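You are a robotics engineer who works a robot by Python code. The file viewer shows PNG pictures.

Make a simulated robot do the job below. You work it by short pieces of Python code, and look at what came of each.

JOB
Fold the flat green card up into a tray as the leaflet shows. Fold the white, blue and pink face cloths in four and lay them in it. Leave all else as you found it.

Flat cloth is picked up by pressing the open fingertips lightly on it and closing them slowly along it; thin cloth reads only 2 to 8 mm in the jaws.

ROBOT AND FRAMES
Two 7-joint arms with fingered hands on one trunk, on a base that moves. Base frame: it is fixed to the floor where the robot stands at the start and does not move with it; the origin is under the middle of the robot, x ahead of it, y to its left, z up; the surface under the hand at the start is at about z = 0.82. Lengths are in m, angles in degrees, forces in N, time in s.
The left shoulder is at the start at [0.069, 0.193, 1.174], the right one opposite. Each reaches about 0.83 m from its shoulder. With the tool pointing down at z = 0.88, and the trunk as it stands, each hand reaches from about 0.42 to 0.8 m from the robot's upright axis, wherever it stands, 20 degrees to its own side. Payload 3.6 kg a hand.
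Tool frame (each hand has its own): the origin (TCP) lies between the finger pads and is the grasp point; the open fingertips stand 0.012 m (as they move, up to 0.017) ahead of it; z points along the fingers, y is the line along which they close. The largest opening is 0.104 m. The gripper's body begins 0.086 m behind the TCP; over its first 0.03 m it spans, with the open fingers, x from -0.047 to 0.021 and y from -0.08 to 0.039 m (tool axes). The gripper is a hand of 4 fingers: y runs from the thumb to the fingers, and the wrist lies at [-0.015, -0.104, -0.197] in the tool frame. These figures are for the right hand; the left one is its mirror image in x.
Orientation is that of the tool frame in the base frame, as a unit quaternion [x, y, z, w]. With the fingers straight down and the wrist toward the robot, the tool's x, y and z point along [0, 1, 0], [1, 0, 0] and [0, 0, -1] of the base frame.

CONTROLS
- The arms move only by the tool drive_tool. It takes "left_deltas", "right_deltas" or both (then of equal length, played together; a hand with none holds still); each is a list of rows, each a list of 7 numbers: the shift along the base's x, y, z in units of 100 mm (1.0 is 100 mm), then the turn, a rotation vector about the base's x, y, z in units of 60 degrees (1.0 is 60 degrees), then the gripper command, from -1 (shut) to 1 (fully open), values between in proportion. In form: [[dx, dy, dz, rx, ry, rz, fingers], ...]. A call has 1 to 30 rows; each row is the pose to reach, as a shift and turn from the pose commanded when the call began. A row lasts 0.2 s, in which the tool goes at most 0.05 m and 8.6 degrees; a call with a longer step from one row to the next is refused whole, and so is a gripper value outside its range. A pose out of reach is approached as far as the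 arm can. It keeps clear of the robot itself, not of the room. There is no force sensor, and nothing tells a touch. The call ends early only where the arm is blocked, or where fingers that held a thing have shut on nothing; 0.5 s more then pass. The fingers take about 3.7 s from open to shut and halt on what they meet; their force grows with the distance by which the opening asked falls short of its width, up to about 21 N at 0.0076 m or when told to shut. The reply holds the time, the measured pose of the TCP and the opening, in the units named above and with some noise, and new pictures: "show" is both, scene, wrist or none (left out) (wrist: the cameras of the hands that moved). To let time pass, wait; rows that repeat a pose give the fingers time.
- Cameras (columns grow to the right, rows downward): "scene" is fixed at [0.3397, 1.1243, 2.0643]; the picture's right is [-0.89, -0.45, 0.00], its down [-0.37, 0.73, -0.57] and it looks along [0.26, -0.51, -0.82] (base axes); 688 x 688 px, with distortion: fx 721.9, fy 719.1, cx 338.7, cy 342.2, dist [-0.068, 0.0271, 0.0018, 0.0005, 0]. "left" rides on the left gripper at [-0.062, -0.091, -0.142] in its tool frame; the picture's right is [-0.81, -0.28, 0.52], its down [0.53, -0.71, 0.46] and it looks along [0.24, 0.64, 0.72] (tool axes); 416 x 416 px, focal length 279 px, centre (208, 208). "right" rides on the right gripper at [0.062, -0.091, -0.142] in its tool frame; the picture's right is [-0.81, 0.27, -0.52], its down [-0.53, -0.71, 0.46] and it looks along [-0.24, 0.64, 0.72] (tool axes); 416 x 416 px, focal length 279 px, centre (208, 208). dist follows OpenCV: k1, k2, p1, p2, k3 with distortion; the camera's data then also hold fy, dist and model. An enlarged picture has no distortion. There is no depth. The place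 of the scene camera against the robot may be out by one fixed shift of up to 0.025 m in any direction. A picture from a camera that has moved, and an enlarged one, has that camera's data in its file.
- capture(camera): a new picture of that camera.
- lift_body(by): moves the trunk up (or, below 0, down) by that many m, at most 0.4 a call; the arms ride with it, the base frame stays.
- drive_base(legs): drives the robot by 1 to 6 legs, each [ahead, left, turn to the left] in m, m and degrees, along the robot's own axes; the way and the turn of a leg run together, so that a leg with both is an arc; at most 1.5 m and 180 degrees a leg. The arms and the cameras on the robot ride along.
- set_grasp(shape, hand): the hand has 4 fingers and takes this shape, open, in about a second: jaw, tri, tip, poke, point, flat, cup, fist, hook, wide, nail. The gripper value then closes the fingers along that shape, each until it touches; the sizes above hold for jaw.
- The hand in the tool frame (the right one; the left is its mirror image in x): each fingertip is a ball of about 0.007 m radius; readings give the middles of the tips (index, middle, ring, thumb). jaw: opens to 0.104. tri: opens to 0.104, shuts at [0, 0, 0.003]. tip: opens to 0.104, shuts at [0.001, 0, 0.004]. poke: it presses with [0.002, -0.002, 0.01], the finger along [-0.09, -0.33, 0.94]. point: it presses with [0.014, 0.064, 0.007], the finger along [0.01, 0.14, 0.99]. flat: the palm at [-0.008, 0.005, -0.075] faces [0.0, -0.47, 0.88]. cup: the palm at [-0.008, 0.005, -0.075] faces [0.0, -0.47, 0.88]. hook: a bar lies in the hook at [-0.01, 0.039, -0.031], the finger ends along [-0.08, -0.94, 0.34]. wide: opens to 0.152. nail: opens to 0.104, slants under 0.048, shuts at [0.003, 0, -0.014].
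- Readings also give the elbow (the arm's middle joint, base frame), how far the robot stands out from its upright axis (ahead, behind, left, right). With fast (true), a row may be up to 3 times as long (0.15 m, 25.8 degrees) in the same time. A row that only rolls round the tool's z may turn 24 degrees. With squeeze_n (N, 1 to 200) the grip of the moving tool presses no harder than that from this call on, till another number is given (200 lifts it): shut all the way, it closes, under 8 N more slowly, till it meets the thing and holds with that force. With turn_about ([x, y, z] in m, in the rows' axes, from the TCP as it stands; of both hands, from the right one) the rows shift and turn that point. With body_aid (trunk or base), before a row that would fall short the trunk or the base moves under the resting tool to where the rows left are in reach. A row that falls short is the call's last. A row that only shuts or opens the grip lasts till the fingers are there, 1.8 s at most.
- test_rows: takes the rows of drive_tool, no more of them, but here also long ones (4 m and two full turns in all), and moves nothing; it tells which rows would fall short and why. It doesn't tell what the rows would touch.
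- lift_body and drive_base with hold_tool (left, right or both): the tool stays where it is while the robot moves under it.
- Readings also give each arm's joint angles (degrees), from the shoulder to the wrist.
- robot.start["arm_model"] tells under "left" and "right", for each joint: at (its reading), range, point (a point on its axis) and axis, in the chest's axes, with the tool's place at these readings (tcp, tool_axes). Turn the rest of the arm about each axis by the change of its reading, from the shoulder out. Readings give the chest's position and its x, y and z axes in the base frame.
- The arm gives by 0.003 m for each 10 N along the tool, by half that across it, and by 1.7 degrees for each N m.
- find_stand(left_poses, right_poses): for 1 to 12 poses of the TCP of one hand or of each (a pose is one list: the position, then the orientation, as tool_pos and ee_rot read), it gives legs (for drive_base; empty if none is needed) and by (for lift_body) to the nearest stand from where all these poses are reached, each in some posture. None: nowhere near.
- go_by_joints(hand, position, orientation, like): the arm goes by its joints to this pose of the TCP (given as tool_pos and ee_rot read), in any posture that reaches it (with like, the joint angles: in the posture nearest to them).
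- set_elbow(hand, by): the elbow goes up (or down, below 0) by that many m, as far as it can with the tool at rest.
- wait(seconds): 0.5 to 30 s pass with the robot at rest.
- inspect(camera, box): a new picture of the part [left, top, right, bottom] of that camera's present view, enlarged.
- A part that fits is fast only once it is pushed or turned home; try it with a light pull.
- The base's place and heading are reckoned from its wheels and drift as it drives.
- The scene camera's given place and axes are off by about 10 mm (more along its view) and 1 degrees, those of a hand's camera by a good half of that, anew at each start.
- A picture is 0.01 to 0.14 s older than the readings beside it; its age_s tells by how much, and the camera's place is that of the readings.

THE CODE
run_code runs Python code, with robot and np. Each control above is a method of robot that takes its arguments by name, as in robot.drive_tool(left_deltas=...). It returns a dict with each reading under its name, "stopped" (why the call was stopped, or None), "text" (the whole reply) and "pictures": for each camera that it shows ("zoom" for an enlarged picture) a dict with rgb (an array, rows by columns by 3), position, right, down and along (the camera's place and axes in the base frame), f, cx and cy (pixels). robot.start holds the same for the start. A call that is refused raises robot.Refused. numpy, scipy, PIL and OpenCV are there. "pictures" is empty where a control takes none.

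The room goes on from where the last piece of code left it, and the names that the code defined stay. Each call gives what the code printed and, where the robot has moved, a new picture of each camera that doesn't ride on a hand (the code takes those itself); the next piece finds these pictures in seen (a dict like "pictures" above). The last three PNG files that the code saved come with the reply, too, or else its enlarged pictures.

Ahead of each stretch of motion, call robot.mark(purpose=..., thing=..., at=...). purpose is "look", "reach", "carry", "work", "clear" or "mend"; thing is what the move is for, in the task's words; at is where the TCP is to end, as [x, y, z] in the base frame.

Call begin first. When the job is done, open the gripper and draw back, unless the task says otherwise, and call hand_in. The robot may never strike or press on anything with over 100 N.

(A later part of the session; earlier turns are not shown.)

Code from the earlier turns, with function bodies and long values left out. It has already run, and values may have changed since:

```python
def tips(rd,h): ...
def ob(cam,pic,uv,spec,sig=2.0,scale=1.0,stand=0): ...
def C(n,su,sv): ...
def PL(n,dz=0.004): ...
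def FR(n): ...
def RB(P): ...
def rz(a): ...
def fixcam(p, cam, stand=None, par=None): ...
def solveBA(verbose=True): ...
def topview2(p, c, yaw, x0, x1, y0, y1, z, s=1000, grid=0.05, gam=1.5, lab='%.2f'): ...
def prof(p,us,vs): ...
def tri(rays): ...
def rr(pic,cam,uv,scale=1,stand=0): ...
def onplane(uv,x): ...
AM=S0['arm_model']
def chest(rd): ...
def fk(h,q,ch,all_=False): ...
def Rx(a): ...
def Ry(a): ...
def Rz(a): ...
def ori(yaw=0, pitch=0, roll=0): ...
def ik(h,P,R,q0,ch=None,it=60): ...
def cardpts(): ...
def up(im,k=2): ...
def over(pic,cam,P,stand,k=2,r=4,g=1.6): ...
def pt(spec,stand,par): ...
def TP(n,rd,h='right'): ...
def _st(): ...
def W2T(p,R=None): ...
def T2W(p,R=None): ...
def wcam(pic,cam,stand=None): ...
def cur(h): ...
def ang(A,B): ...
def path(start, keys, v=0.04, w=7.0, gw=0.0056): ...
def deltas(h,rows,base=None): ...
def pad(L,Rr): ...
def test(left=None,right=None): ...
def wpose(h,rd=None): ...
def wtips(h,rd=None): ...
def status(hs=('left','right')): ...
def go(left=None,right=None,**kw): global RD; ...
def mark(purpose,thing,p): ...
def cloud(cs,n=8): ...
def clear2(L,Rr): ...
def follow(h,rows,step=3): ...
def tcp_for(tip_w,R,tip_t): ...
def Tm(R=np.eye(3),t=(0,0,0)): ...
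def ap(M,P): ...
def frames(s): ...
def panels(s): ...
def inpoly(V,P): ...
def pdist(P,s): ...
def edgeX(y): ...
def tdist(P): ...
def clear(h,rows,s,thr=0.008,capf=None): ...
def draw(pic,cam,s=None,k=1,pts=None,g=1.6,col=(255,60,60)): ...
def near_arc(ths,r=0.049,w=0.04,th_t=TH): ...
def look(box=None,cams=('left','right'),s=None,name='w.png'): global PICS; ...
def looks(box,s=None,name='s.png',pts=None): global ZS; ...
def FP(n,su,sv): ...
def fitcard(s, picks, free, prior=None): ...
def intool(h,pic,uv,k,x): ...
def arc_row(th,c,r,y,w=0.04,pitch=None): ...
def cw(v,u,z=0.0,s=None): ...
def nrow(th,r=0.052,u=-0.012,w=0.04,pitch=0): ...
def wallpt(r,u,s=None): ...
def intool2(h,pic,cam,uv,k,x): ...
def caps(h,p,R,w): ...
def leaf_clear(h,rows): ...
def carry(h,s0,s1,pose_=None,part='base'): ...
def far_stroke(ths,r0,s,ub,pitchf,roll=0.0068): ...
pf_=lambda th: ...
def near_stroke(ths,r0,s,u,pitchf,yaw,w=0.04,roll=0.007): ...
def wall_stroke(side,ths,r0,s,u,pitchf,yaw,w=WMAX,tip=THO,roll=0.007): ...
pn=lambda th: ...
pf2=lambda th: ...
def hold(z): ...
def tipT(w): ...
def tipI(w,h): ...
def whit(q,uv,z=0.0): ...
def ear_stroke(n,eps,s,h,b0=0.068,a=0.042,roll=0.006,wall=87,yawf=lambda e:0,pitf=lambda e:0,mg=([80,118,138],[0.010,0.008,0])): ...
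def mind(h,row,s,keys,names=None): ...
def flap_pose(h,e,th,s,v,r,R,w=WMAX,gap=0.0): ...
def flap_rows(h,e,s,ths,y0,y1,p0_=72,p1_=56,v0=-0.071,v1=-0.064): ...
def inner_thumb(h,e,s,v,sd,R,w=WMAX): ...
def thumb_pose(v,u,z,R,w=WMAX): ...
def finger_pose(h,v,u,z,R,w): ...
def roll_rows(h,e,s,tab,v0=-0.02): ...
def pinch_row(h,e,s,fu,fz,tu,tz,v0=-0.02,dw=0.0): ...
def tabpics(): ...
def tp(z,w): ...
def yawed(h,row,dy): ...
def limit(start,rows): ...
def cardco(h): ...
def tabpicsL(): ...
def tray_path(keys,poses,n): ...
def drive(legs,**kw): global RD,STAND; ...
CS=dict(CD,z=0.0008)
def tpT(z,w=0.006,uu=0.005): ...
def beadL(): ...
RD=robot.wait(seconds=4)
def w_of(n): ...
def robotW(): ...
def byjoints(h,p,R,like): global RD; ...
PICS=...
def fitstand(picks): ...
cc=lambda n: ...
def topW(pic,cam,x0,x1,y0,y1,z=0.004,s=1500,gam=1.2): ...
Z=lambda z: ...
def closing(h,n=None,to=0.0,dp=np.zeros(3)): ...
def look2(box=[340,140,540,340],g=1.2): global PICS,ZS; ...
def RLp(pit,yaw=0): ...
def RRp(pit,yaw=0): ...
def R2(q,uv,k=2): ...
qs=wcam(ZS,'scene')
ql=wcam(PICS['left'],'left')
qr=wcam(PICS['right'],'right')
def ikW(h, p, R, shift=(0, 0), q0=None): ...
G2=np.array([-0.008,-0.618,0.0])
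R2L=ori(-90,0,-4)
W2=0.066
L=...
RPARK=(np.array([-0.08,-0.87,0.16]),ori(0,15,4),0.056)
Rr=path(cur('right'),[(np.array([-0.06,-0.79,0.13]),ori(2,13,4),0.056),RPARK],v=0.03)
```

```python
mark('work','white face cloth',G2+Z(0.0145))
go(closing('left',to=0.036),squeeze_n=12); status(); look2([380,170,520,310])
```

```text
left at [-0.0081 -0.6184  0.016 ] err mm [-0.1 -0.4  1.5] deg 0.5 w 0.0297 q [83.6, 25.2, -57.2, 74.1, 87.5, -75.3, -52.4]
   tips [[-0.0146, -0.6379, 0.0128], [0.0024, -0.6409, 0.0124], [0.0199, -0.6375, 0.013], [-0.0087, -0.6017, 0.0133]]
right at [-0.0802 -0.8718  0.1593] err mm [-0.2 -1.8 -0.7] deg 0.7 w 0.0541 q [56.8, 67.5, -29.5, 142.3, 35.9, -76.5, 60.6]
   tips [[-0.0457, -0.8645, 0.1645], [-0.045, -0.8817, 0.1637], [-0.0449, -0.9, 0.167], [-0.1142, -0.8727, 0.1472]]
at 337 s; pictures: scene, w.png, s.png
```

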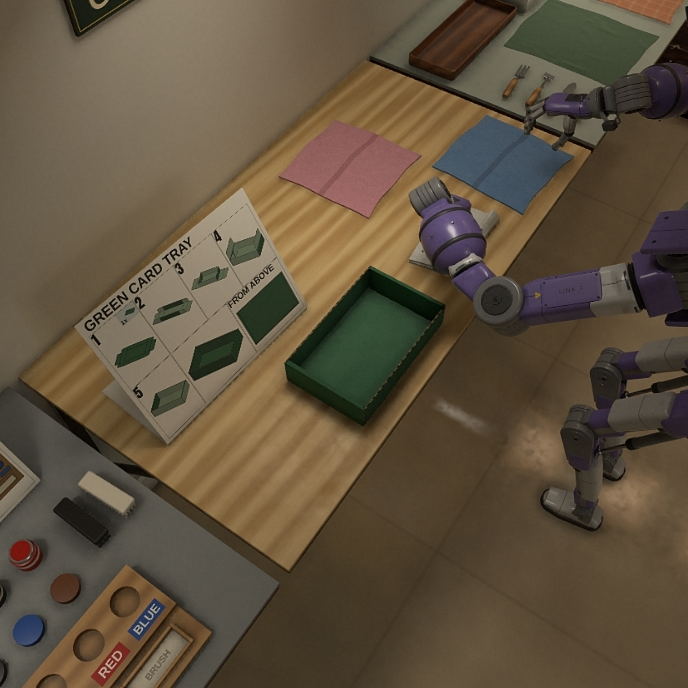

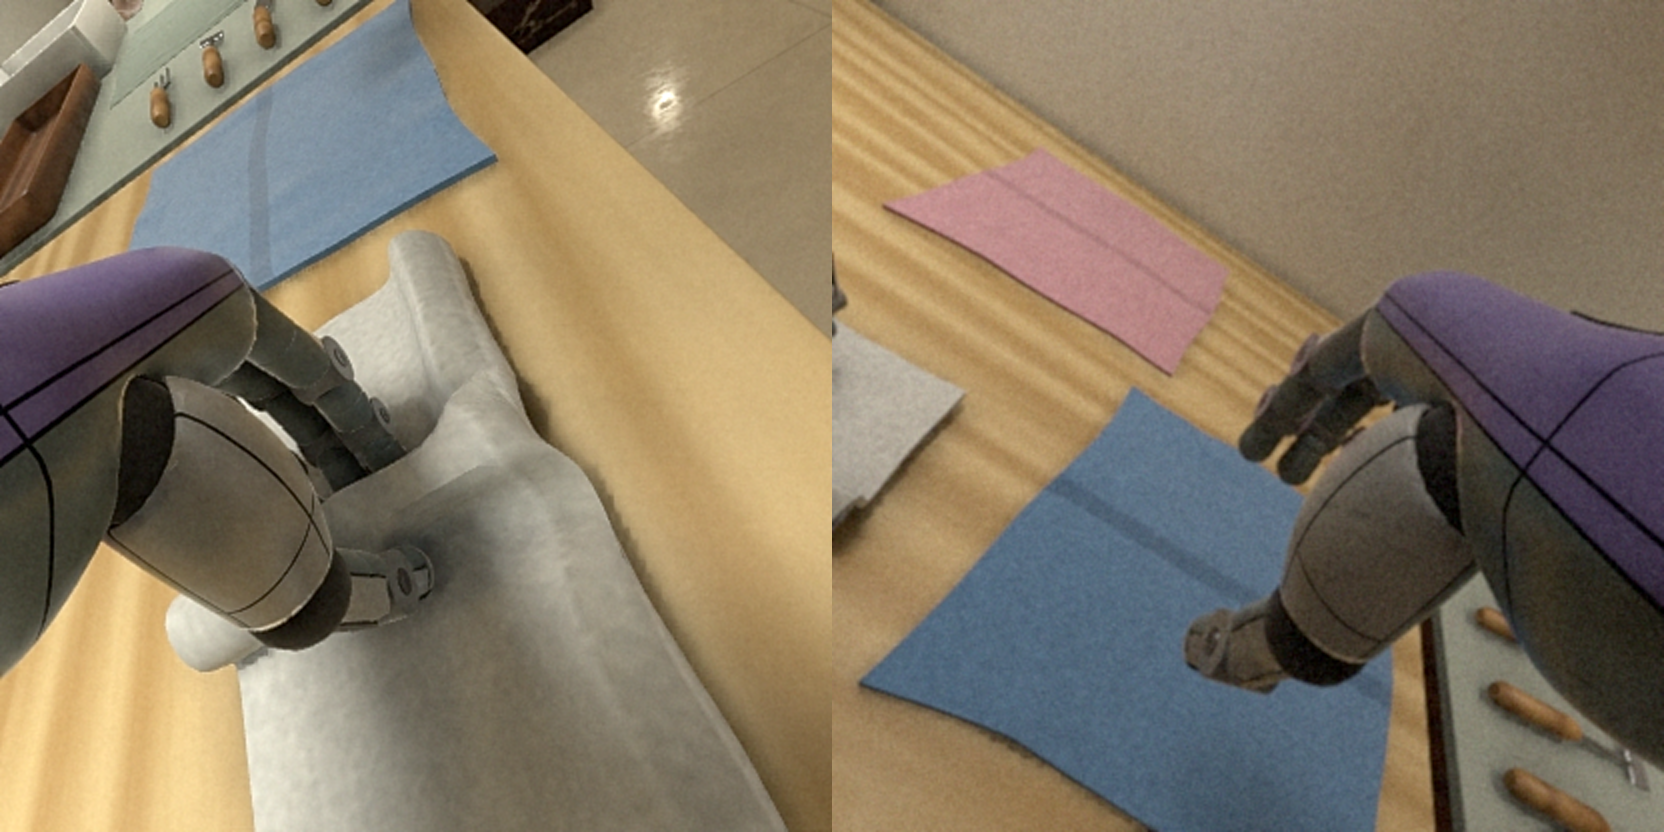

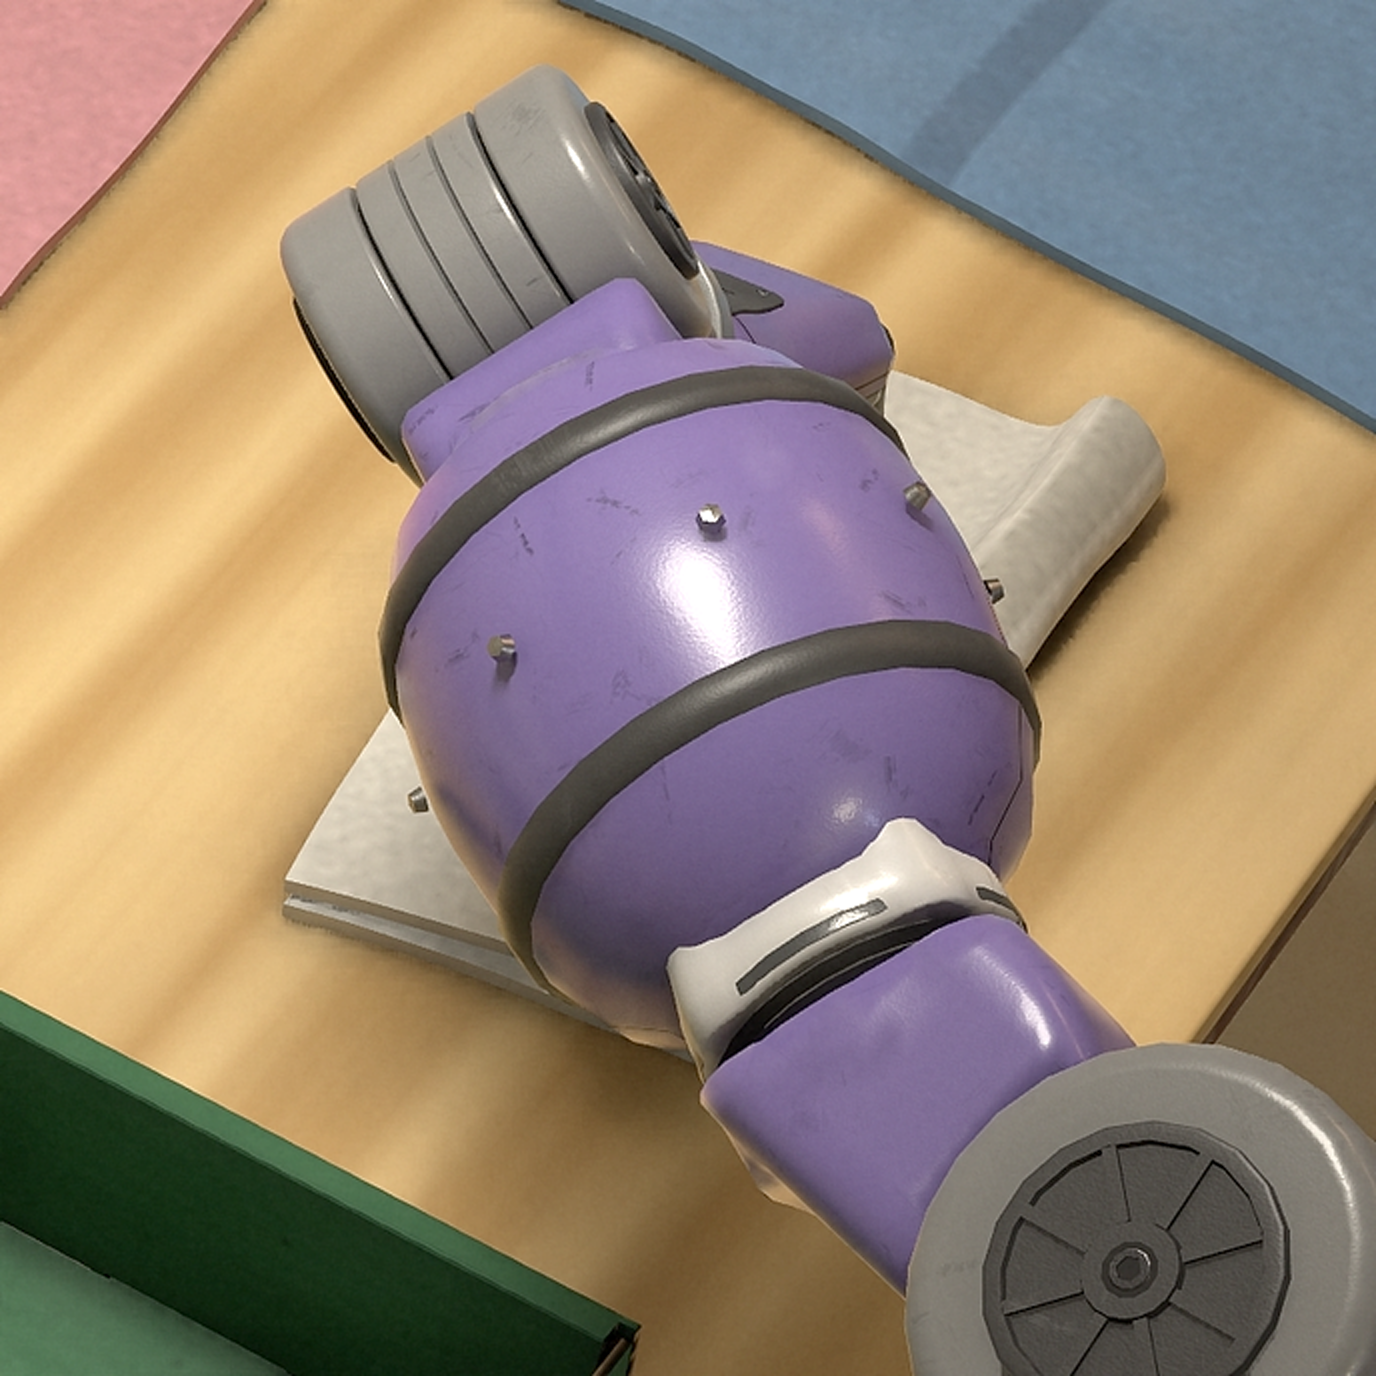

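```python
go(closing('left',to=0.0),squeeze_n=12); status()
mark('work','white face cloth',G2+Z(0.07))
go(path(cur('left'),[(G2+Z(0.07),R2L,0.0,0.012)])); status(); look2([380,150,540,310])
```

```text
left at [-0.008  -0.6183  0.016 ] err mm [-0.  -0.3  1.5] deg 0.5 w 0.0165 q [83.6, 25.2, -57.2, 74.1, 87.5, -75.3, -52.4]
   tips [[-0.0143, -0.6318, 0.0123], [0.0023, -0.6343, 0.0122], [0.0189, -0.6311, 0.0128], [-0.0093, -0.6086, 0.015]]
right at [-0.0802 -0.8718  0.1593] err mm [-0.2 -1.8 -0.7] deg 0.7 w 0.0541 q [56.8, 67.5, -29.5, 142.3, 35.9, -76.5, 60.6]
   tips [[-0.0457, -0.8645, 0.1645], [-0.045, -0.8817, 0.1637], [-0.0449, -0.9, 0.167], [-0.1142, -0.8727, 0.1472]]
left at [-0.0078 -0.6174  0.0706] err mm [0.2 0.6 0.6] deg 0.6 w 0.0135 q [88.4, 26.8, -56.7, 78.2, 90.0, -79.1, -47.0]
   tips [[-0.0141, -0.631, 0.0668], [0.0034, -0.6335, 0.0654], [0.0188, -0.6289, 0.0684], [-0.0098, -0.6088, 0.0688]]
right at [-0.0801 -0.8717  0.1592] err mm [-0.1 -1.7 -0.8] deg 0.7 w 0.0541 q [56.7, 67.5, -29.6, 142.2, 35.8, -76.4, 60.6]
   tips [[-0.0456, -0.8644, 0.1644], [-0.0449, -0.8815, 0.1636], [-0.0448, -0.8999, 0.1669], [-0.1141, -0.8726, 0.1471]]
at 340 s; pictures: scene, w.png, s.png
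```

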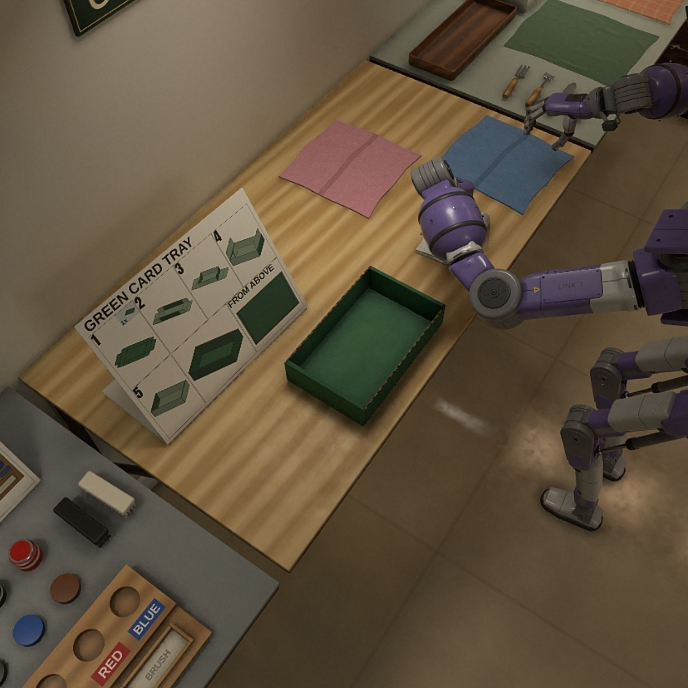

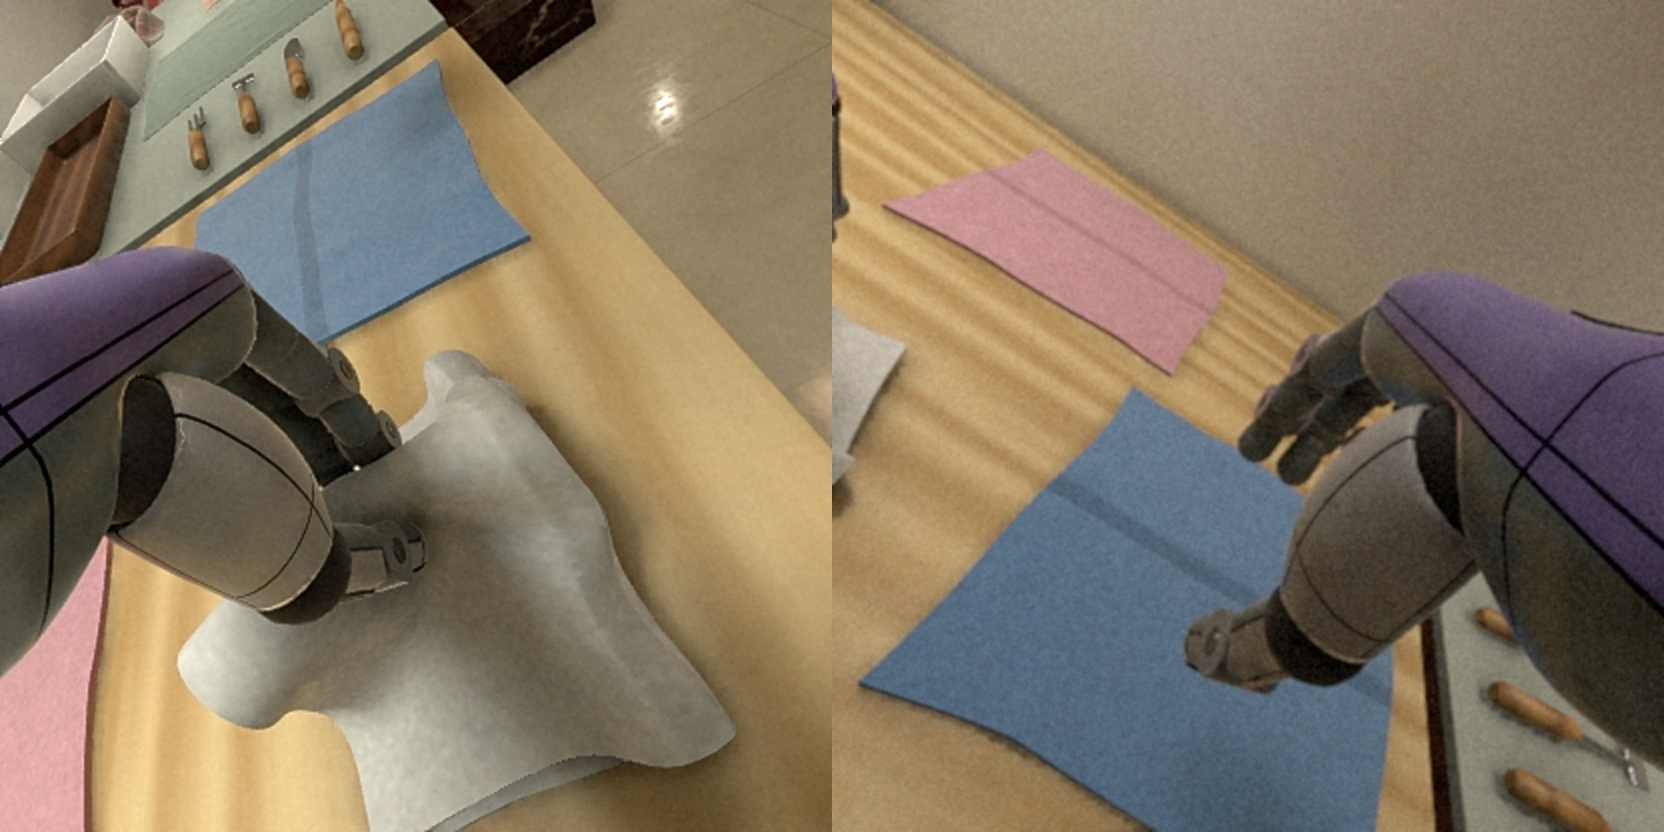

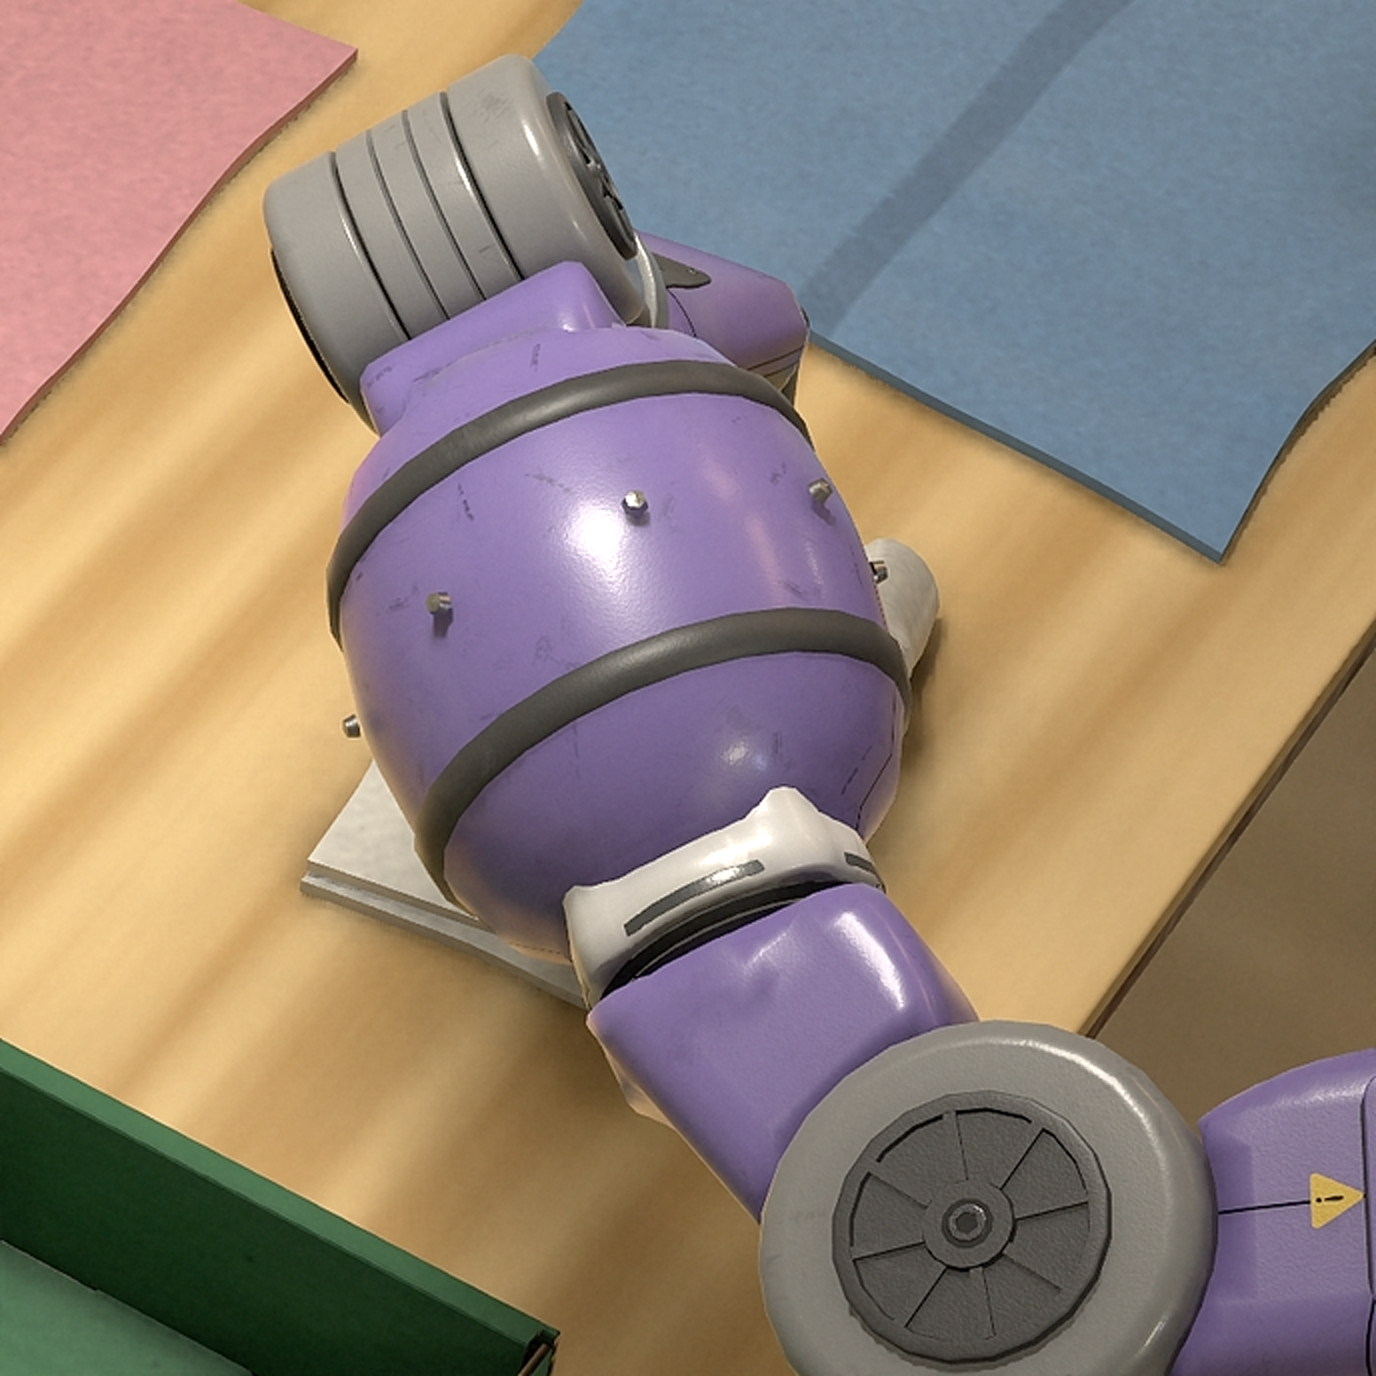

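```python
P=np.array([-0.003,-0.60,0.21])
mark('carry','white face cloth',P)
L=path(cur('left'),[(G2+Z(0.15),R2L,0.0,0.02),(P,R2L,0.0,0.025)])
go(L); status(); look2([380,120,560,300])
```

```text
left at [-0.0031 -0.5998  0.2111] err mm [-0.1  0.2  1.1] deg 0.6 w 0.0132 q [101.8, 27.4, -51.7, 78.5, 97.1, -91.5, -39.5]
   tips [[-0.0103, -0.6134, 0.208], [0.0084, -0.6151, 0.206], [0.0245, -0.6103, 0.2076], [-0.0051, -0.5913, 0.2093]]
right at [-0.0801 -0.8717  0.1593] err mm [-0.1 -1.7 -0.7] deg 0.8 w 0.0541 q [56.6, 67.5, -29.6, 142.2, 35.7, -76.3, 60.7]
   tips [[-0.0457, -0.8643, 0.1645], [-0.0449, -0.8814, 0.1637], [-0.0447, -0.8998, 0.167], [-0.1141, -0.8727, 0.1472]]
at 343 s; pictures: scene, w.png, s.png
```

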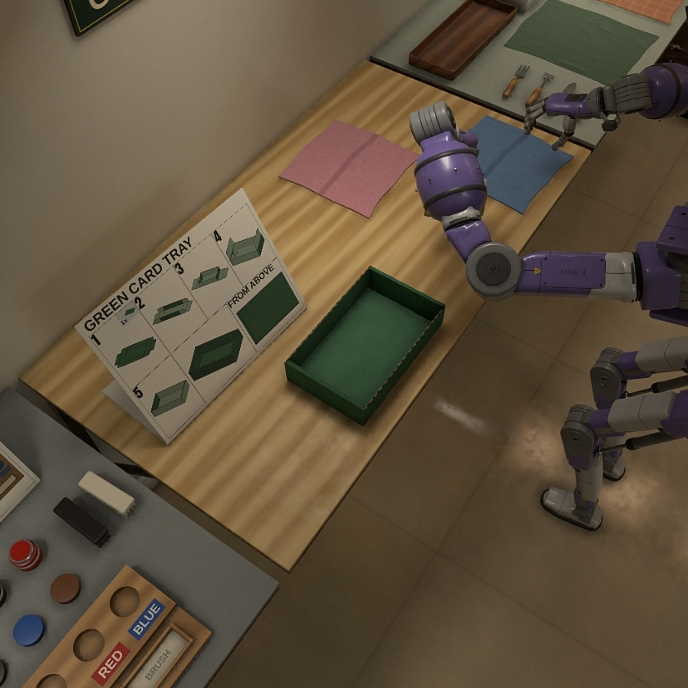

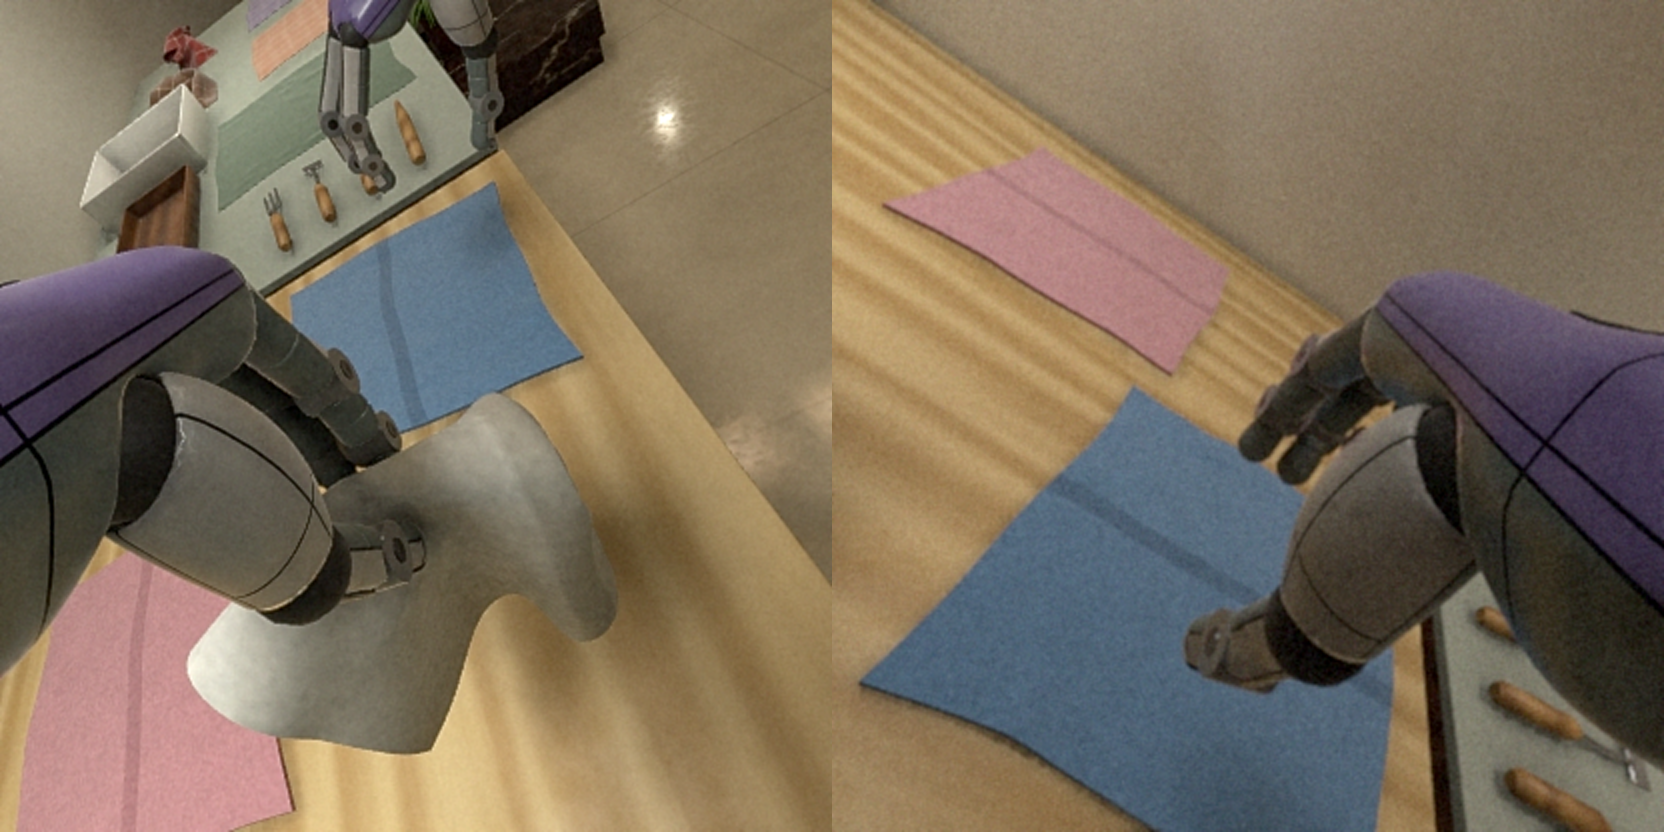

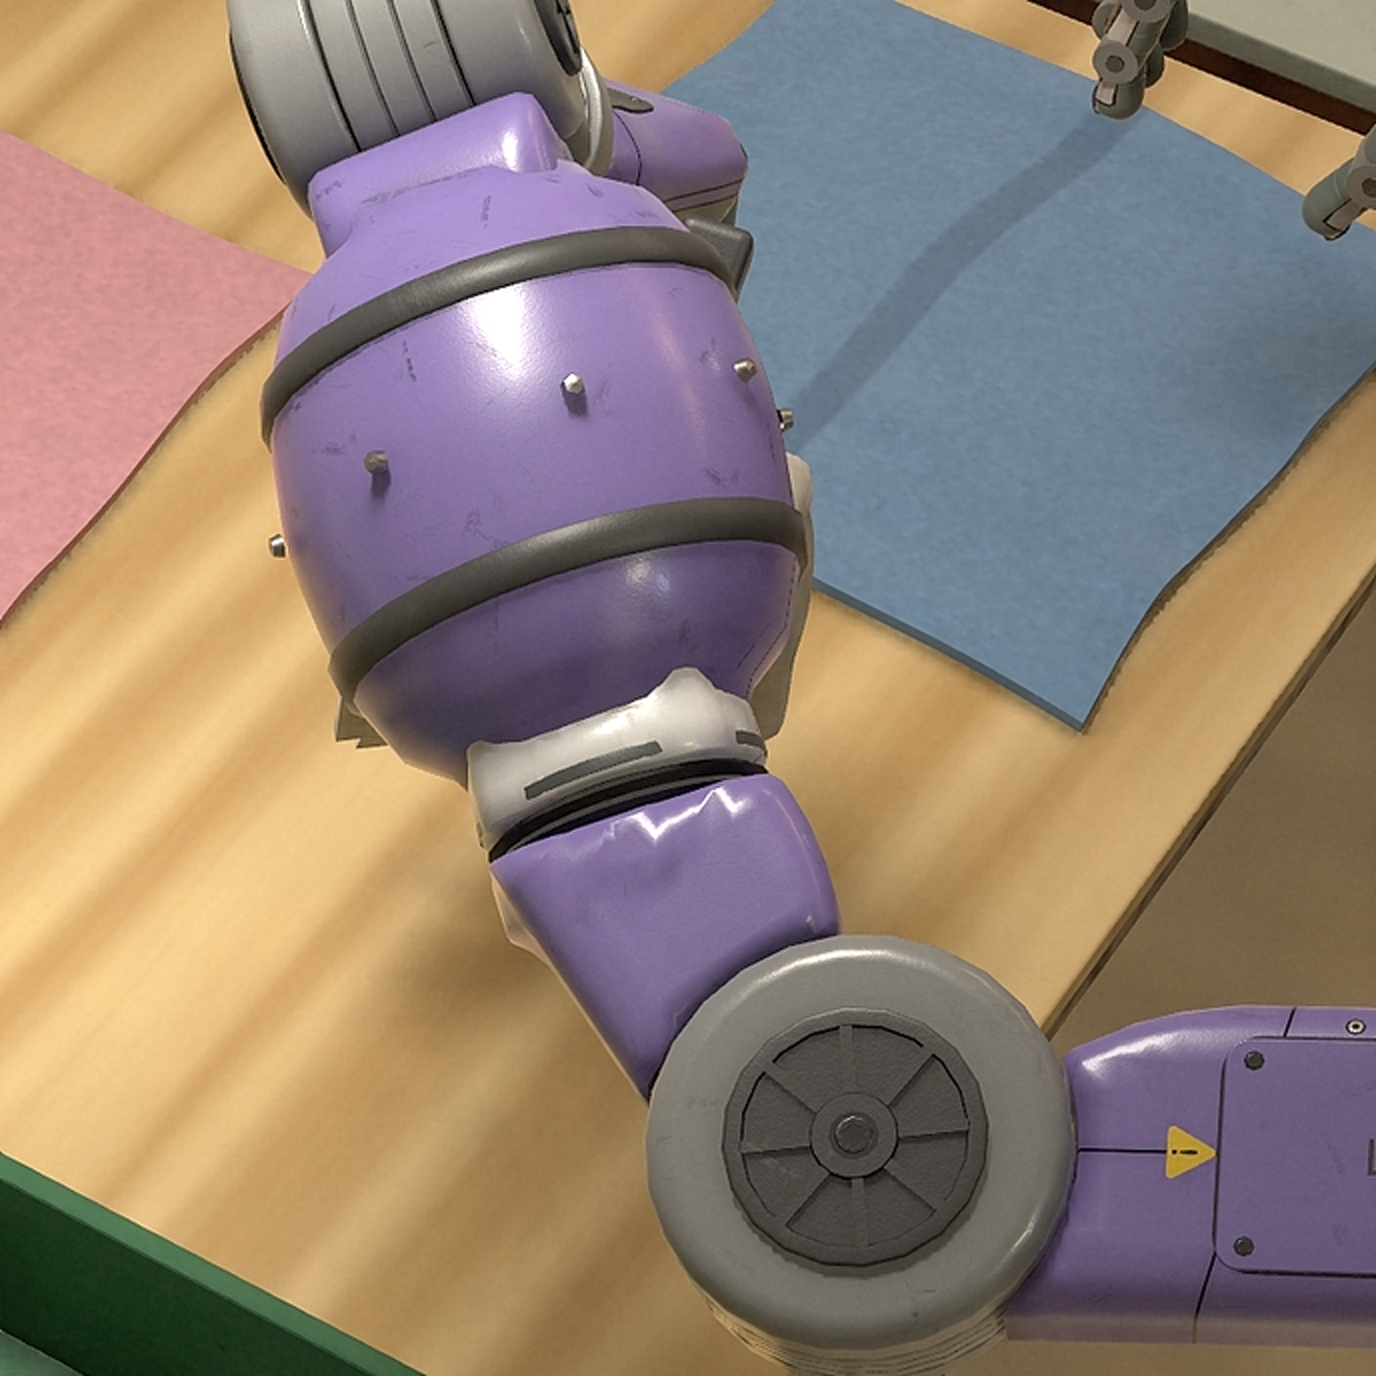

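```python
qs=wcam(ZS,'scene'); ql=wcam(PICS['left'],'left')
p=wpose('left')[0]
for a,b in[((336,739),(432,750)),((356,747),(432,750)),((775,745),(590,640)),((800,455),(497,392))]:
    P_,e=tri([R2(qs,a),R2(ql,b)]); print(a,b,np.round(P_-p,3),e)
# view of the right camera for candidate parking poses (relative to a base moved 0.2 left)
def camdir(h,p,R):
    s=1 if h=='right' else -1
    return p+R@np.array([0.062*s,-0.091,-0.142]),R@np.array([-0.24*s,0.64,0.72])
for pp,RR in[((-0.08,-0.67,0.16),ori(0,15,4)),((-0.08,-0.58,0.16),ori(50,15,4)),((-0.10,-0.52,0.16),ori(45,20,0))]:
    c,d=camdir('right',np.array(pp),RR); t=np.array([0,-0.33,0.06])-c; print(np.round(c,3),np.round(d,2),np.degrees(np.arccos(d@t/np.linalg.norm(t)/np.linalg.norm(d))),ikW('right',pp,RR,(0,0.2)))
```

```text
(336, 739) (432, 750) [ 0.05   0.044 -0.101] [0.0008, 0.0008]
(356, 747) (432, 750) [ 0.045  0.045 -0.098] [0.002, 0.002]
(775, 745) (590, 640) [-0.056  0.04  -0.042] [0.0197, 0.0197]
(800, 455) (497, 392) [-0.049 -0.016  0.009] [0.0, 0.0]
[-0.206 -0.618  0.277] [ 0.81 -0.19 -0.54] 56.08004468331864 (array([ 70.,  73., -45., 142.,  35., -72.,  68.]), np.float64(0.0), 2)
[-0.201 -0.643  0.277] [ 0.66  0.5  -0.54] 17.645574418495254 (array([ 72.,  63., -43., 126.,  79., -53.,   3.]), np.float64(0.0), 18)
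[-0.239 -0.571  0.262] [ 0.77  0.43 -0.46] 14.433138606429068 (array([ 73.,  57., -49., 138.,  50., -55.,  29.]), np.float64(0.0), 6)
at 343 s; pictures: none, as the robot has not moved
```

```python
o,d=R2(ql,(590,640))
for t in(0.20,0.22,0.24,0.26): print(t,np.round(o+d*t-p,3),round(np.linalg.norm(o+d*t-p),3))
for dy in(0.12,0.14):
    print(ikW('left',(0.0,-0.265,0.03),ori(-92,22,-4),(0,dy)))
mark('carry','white face cloth',np.array([-0.003,-0.48,0.21]))
drive([[0.0,0.12,0]]); print(robotW()); status(); look2([340,170,540,370])
```

```text
0.2 [-0.035  0.042 -0.053] 0.076
0.22 [-0.033  0.037 -0.073] 0.088
0.24 [-0.031  0.032 -0.092] 0.102
0.26 [-0.028  0.027 -0.111] 0.118
(array([  85.,   36.,  -42.,   33.,  110., -100., -102.]), np.float64(0.0), 15)
(array([ 83.,  37., -42.,  40., 112., -97., -97.]), np.float64(0.0), 18)
stopped: None pose [ 0.0977  0.0341 -6.6   ] -> [ 0.1133  0.1506 -6.1   ]
[]
(array([-0.540918  , -0.53588672]), np.float64(-0.1129038562738082))
left at [-0.002  -0.4804  0.2103] err mm [-0.1  0.2  1.1] deg 0.2 w 0.0132 q [101.8, 27.4, -51.8, 78.5, 97.1, -91.5, -39.5]
   tips [[-0.0092, -0.4939, 0.2072], [0.0095, -0.4957, 0.2052], [0.0256, -0.4909, 0.2068], [-0.004, -0.4718, 0.2085]]
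right at [-0.0798 -0.7519  0.1594] err mm [-0.1 -1.7 -0.7] deg 0.5 w 0.0541 q [56.7, 67.5, -29.5, 142.2, 35.8, -76.4, 60.6]
   tips [[-0.0453, -0.7446, 0.1646], [-0.0446, -0.7618, 0.1638], [-0.0445, -0.7801, 0.1671], [-0.1138, -0.7528, 0.1473]]
at 346 s; pictures: scene, w.png, s.png
```

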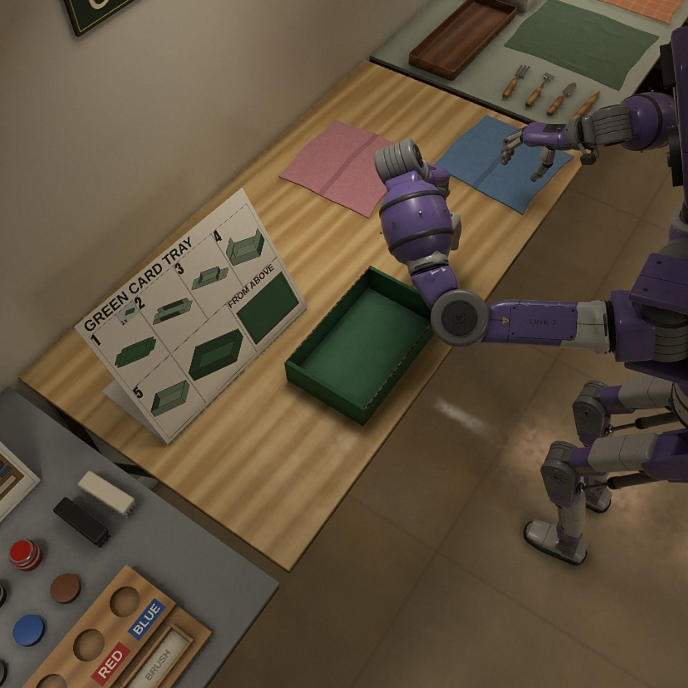

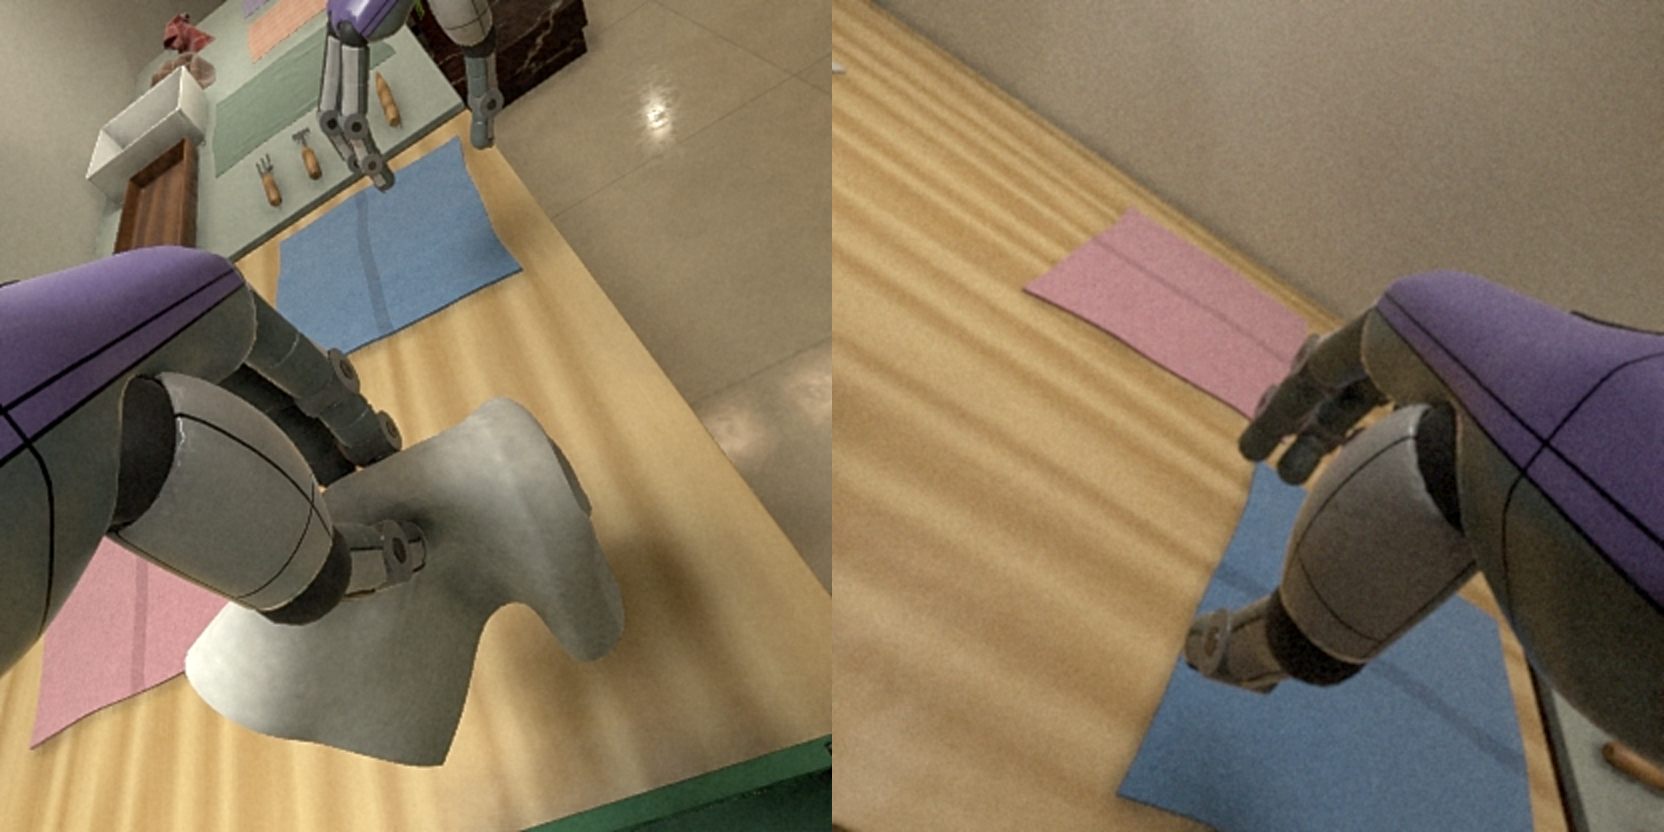

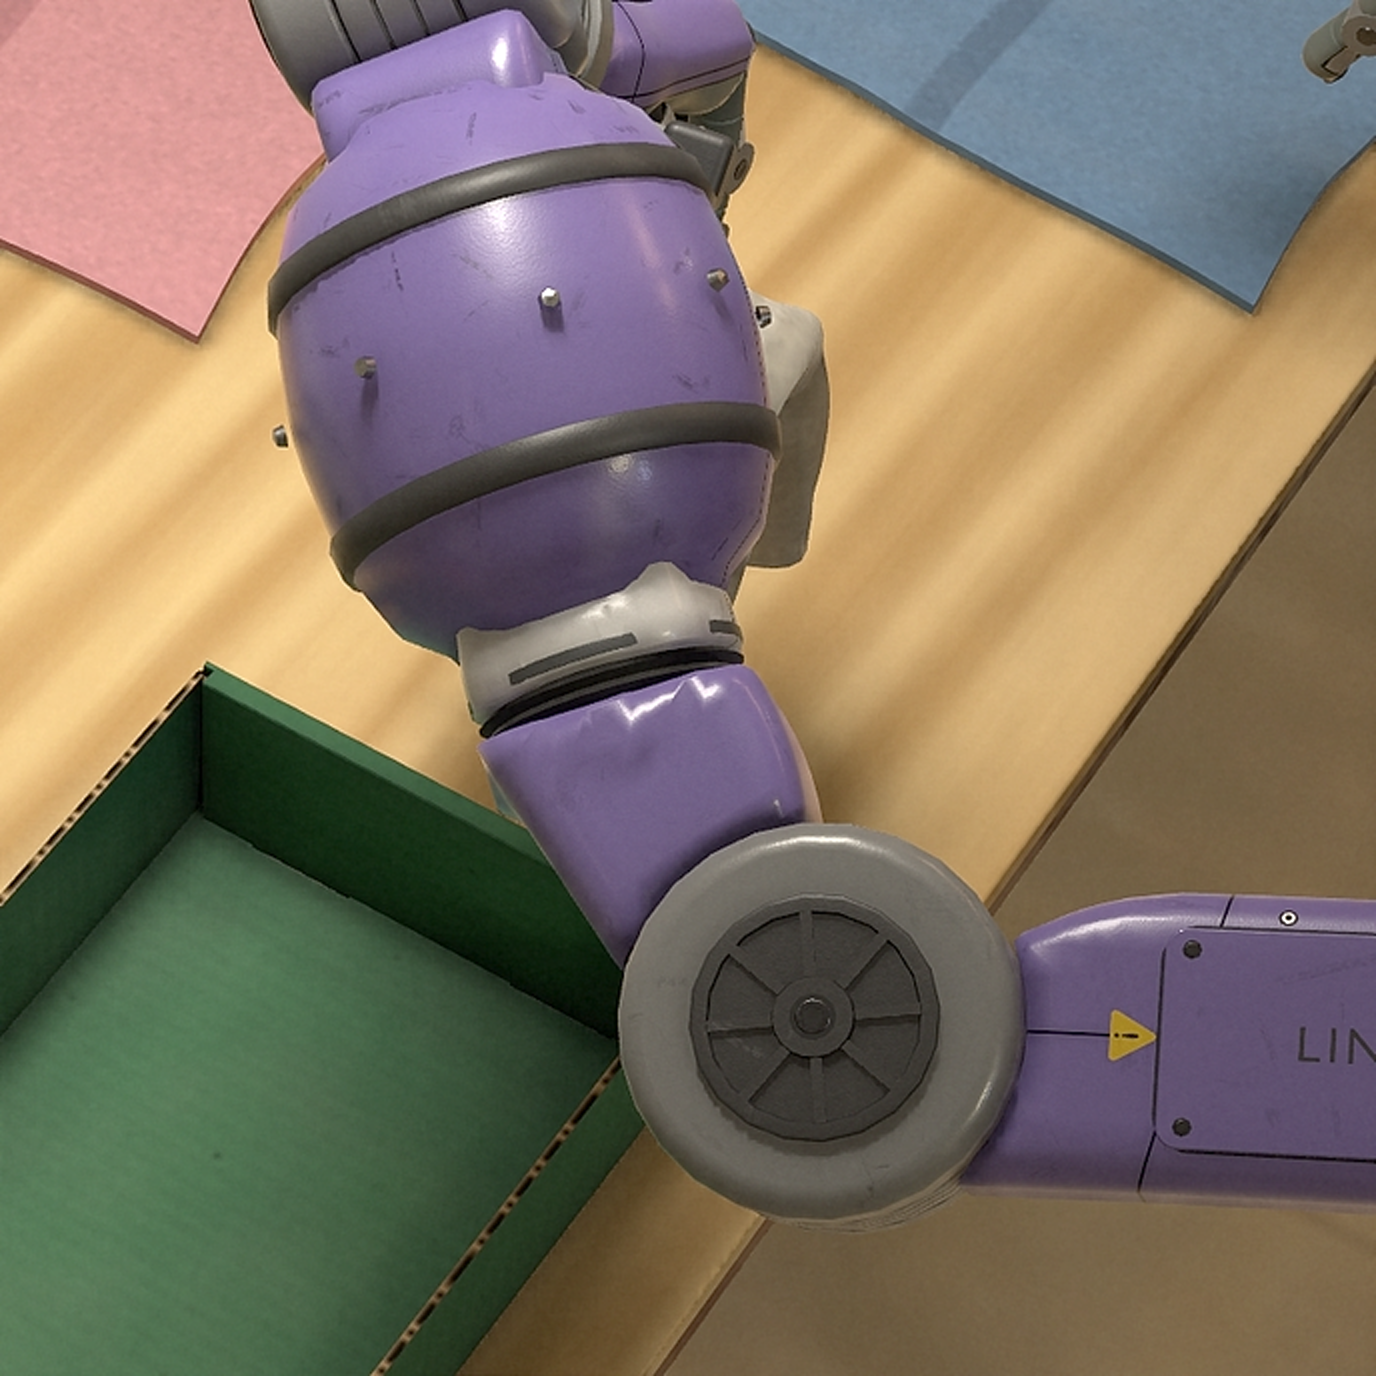

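```python
def RT(pit): return ori(-92,pit,-4)
keys=[(-0.004,-0.466,0.155,3),(-0.005,-0.43,0.127,8),(-0.004,-0.385,0.115,13),(-0.003,-0.335,0.095,18)]
L=path(cur('left'),[(np.array(k[:3]),RT(k[3]),0.0,0.018) for k in keys])
Rr=path(cur('right'),[(np.array([-0.08,-0.64,0.14]),ori(45,18,0),0.056)],v=0.02,w=4)
clear2(L,Rr); clear('left',L,CS,0.03); follow('left',L,5); follow('right',Rr,5); test(L,Rr)
mark('carry','white face cloth',np.array([-0.002,-0.27,0.03]))
go(L,Rr); status(); look2([320,200,500,380])
```

```text
hand-hand clearance (0.188, 3, 'mid0', 'index1')
left near: {}
   0 [102.  30. -57.  79. 100. -87. -42.] 0.0 28
   5 [ 94.  38. -58.  78. 108. -81. -57.] 0.0 34
   10 [ 85.  43. -48.  67. 115. -87. -75.] 0.0 28
   11 [ 85.  43. -47.  64. 115. -89. -78.] 0.0 26
   0 [ 58.  68. -31. 142.  36. -73.  60.] 0.0 2
   5 [ 63.  67. -40. 138.  44. -58.  42.] 0.0 6
   10 [ 70.  62. -47. 132.  58. -49.  19.] 0.0 12
test 12 rows: every row is in reach
left fingertips at the last pose, as now bent (base frame): [[0.66, 0.28, 0.919], [0.677, 0.277, 0.918], [0.695, 0.278, 0.918], [0.669, 0.302, 0.913]]
right fingertips at the last pose, as now bent (base frame): [[0.584, 0.023, 0.968], [0.594, 0.01, 0.968], [0.605, -0.003, 0.972], [0.535, -0.025, 0.947]]
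left at [-0.0035 -0.3352  0.0958] err mm [-0.5 -0.2  0.8] deg 0.2 w 0.0132 q [82.1, 41.2, -41.0, 64.5, 111.1, -91.6, -76.5]
   tips [[-0.0114, -0.3488, 0.097], [0.0072, -0.3519, 0.0957], [0.0226, -0.3469, 0.0962], [-0.0054, -0.3275, 0.0915]]
right at [-0.0801 -0.6416  0.1394] err mm [-0.1 -1.6 -0.6] deg 0.6 w 0.0541 q [64.2, 59.3, -40.3, 132.1, 57.5, -53.2, 16.3]
   tips [[-0.0605, -0.6126, 0.1459], [-0.0482, -0.6246, 0.1462], [-0.0358, -0.6378, 0.1507], [-0.1031, -0.6658, 0.1256]]
at 353 s; pictures: scene, w.png, s.png
```

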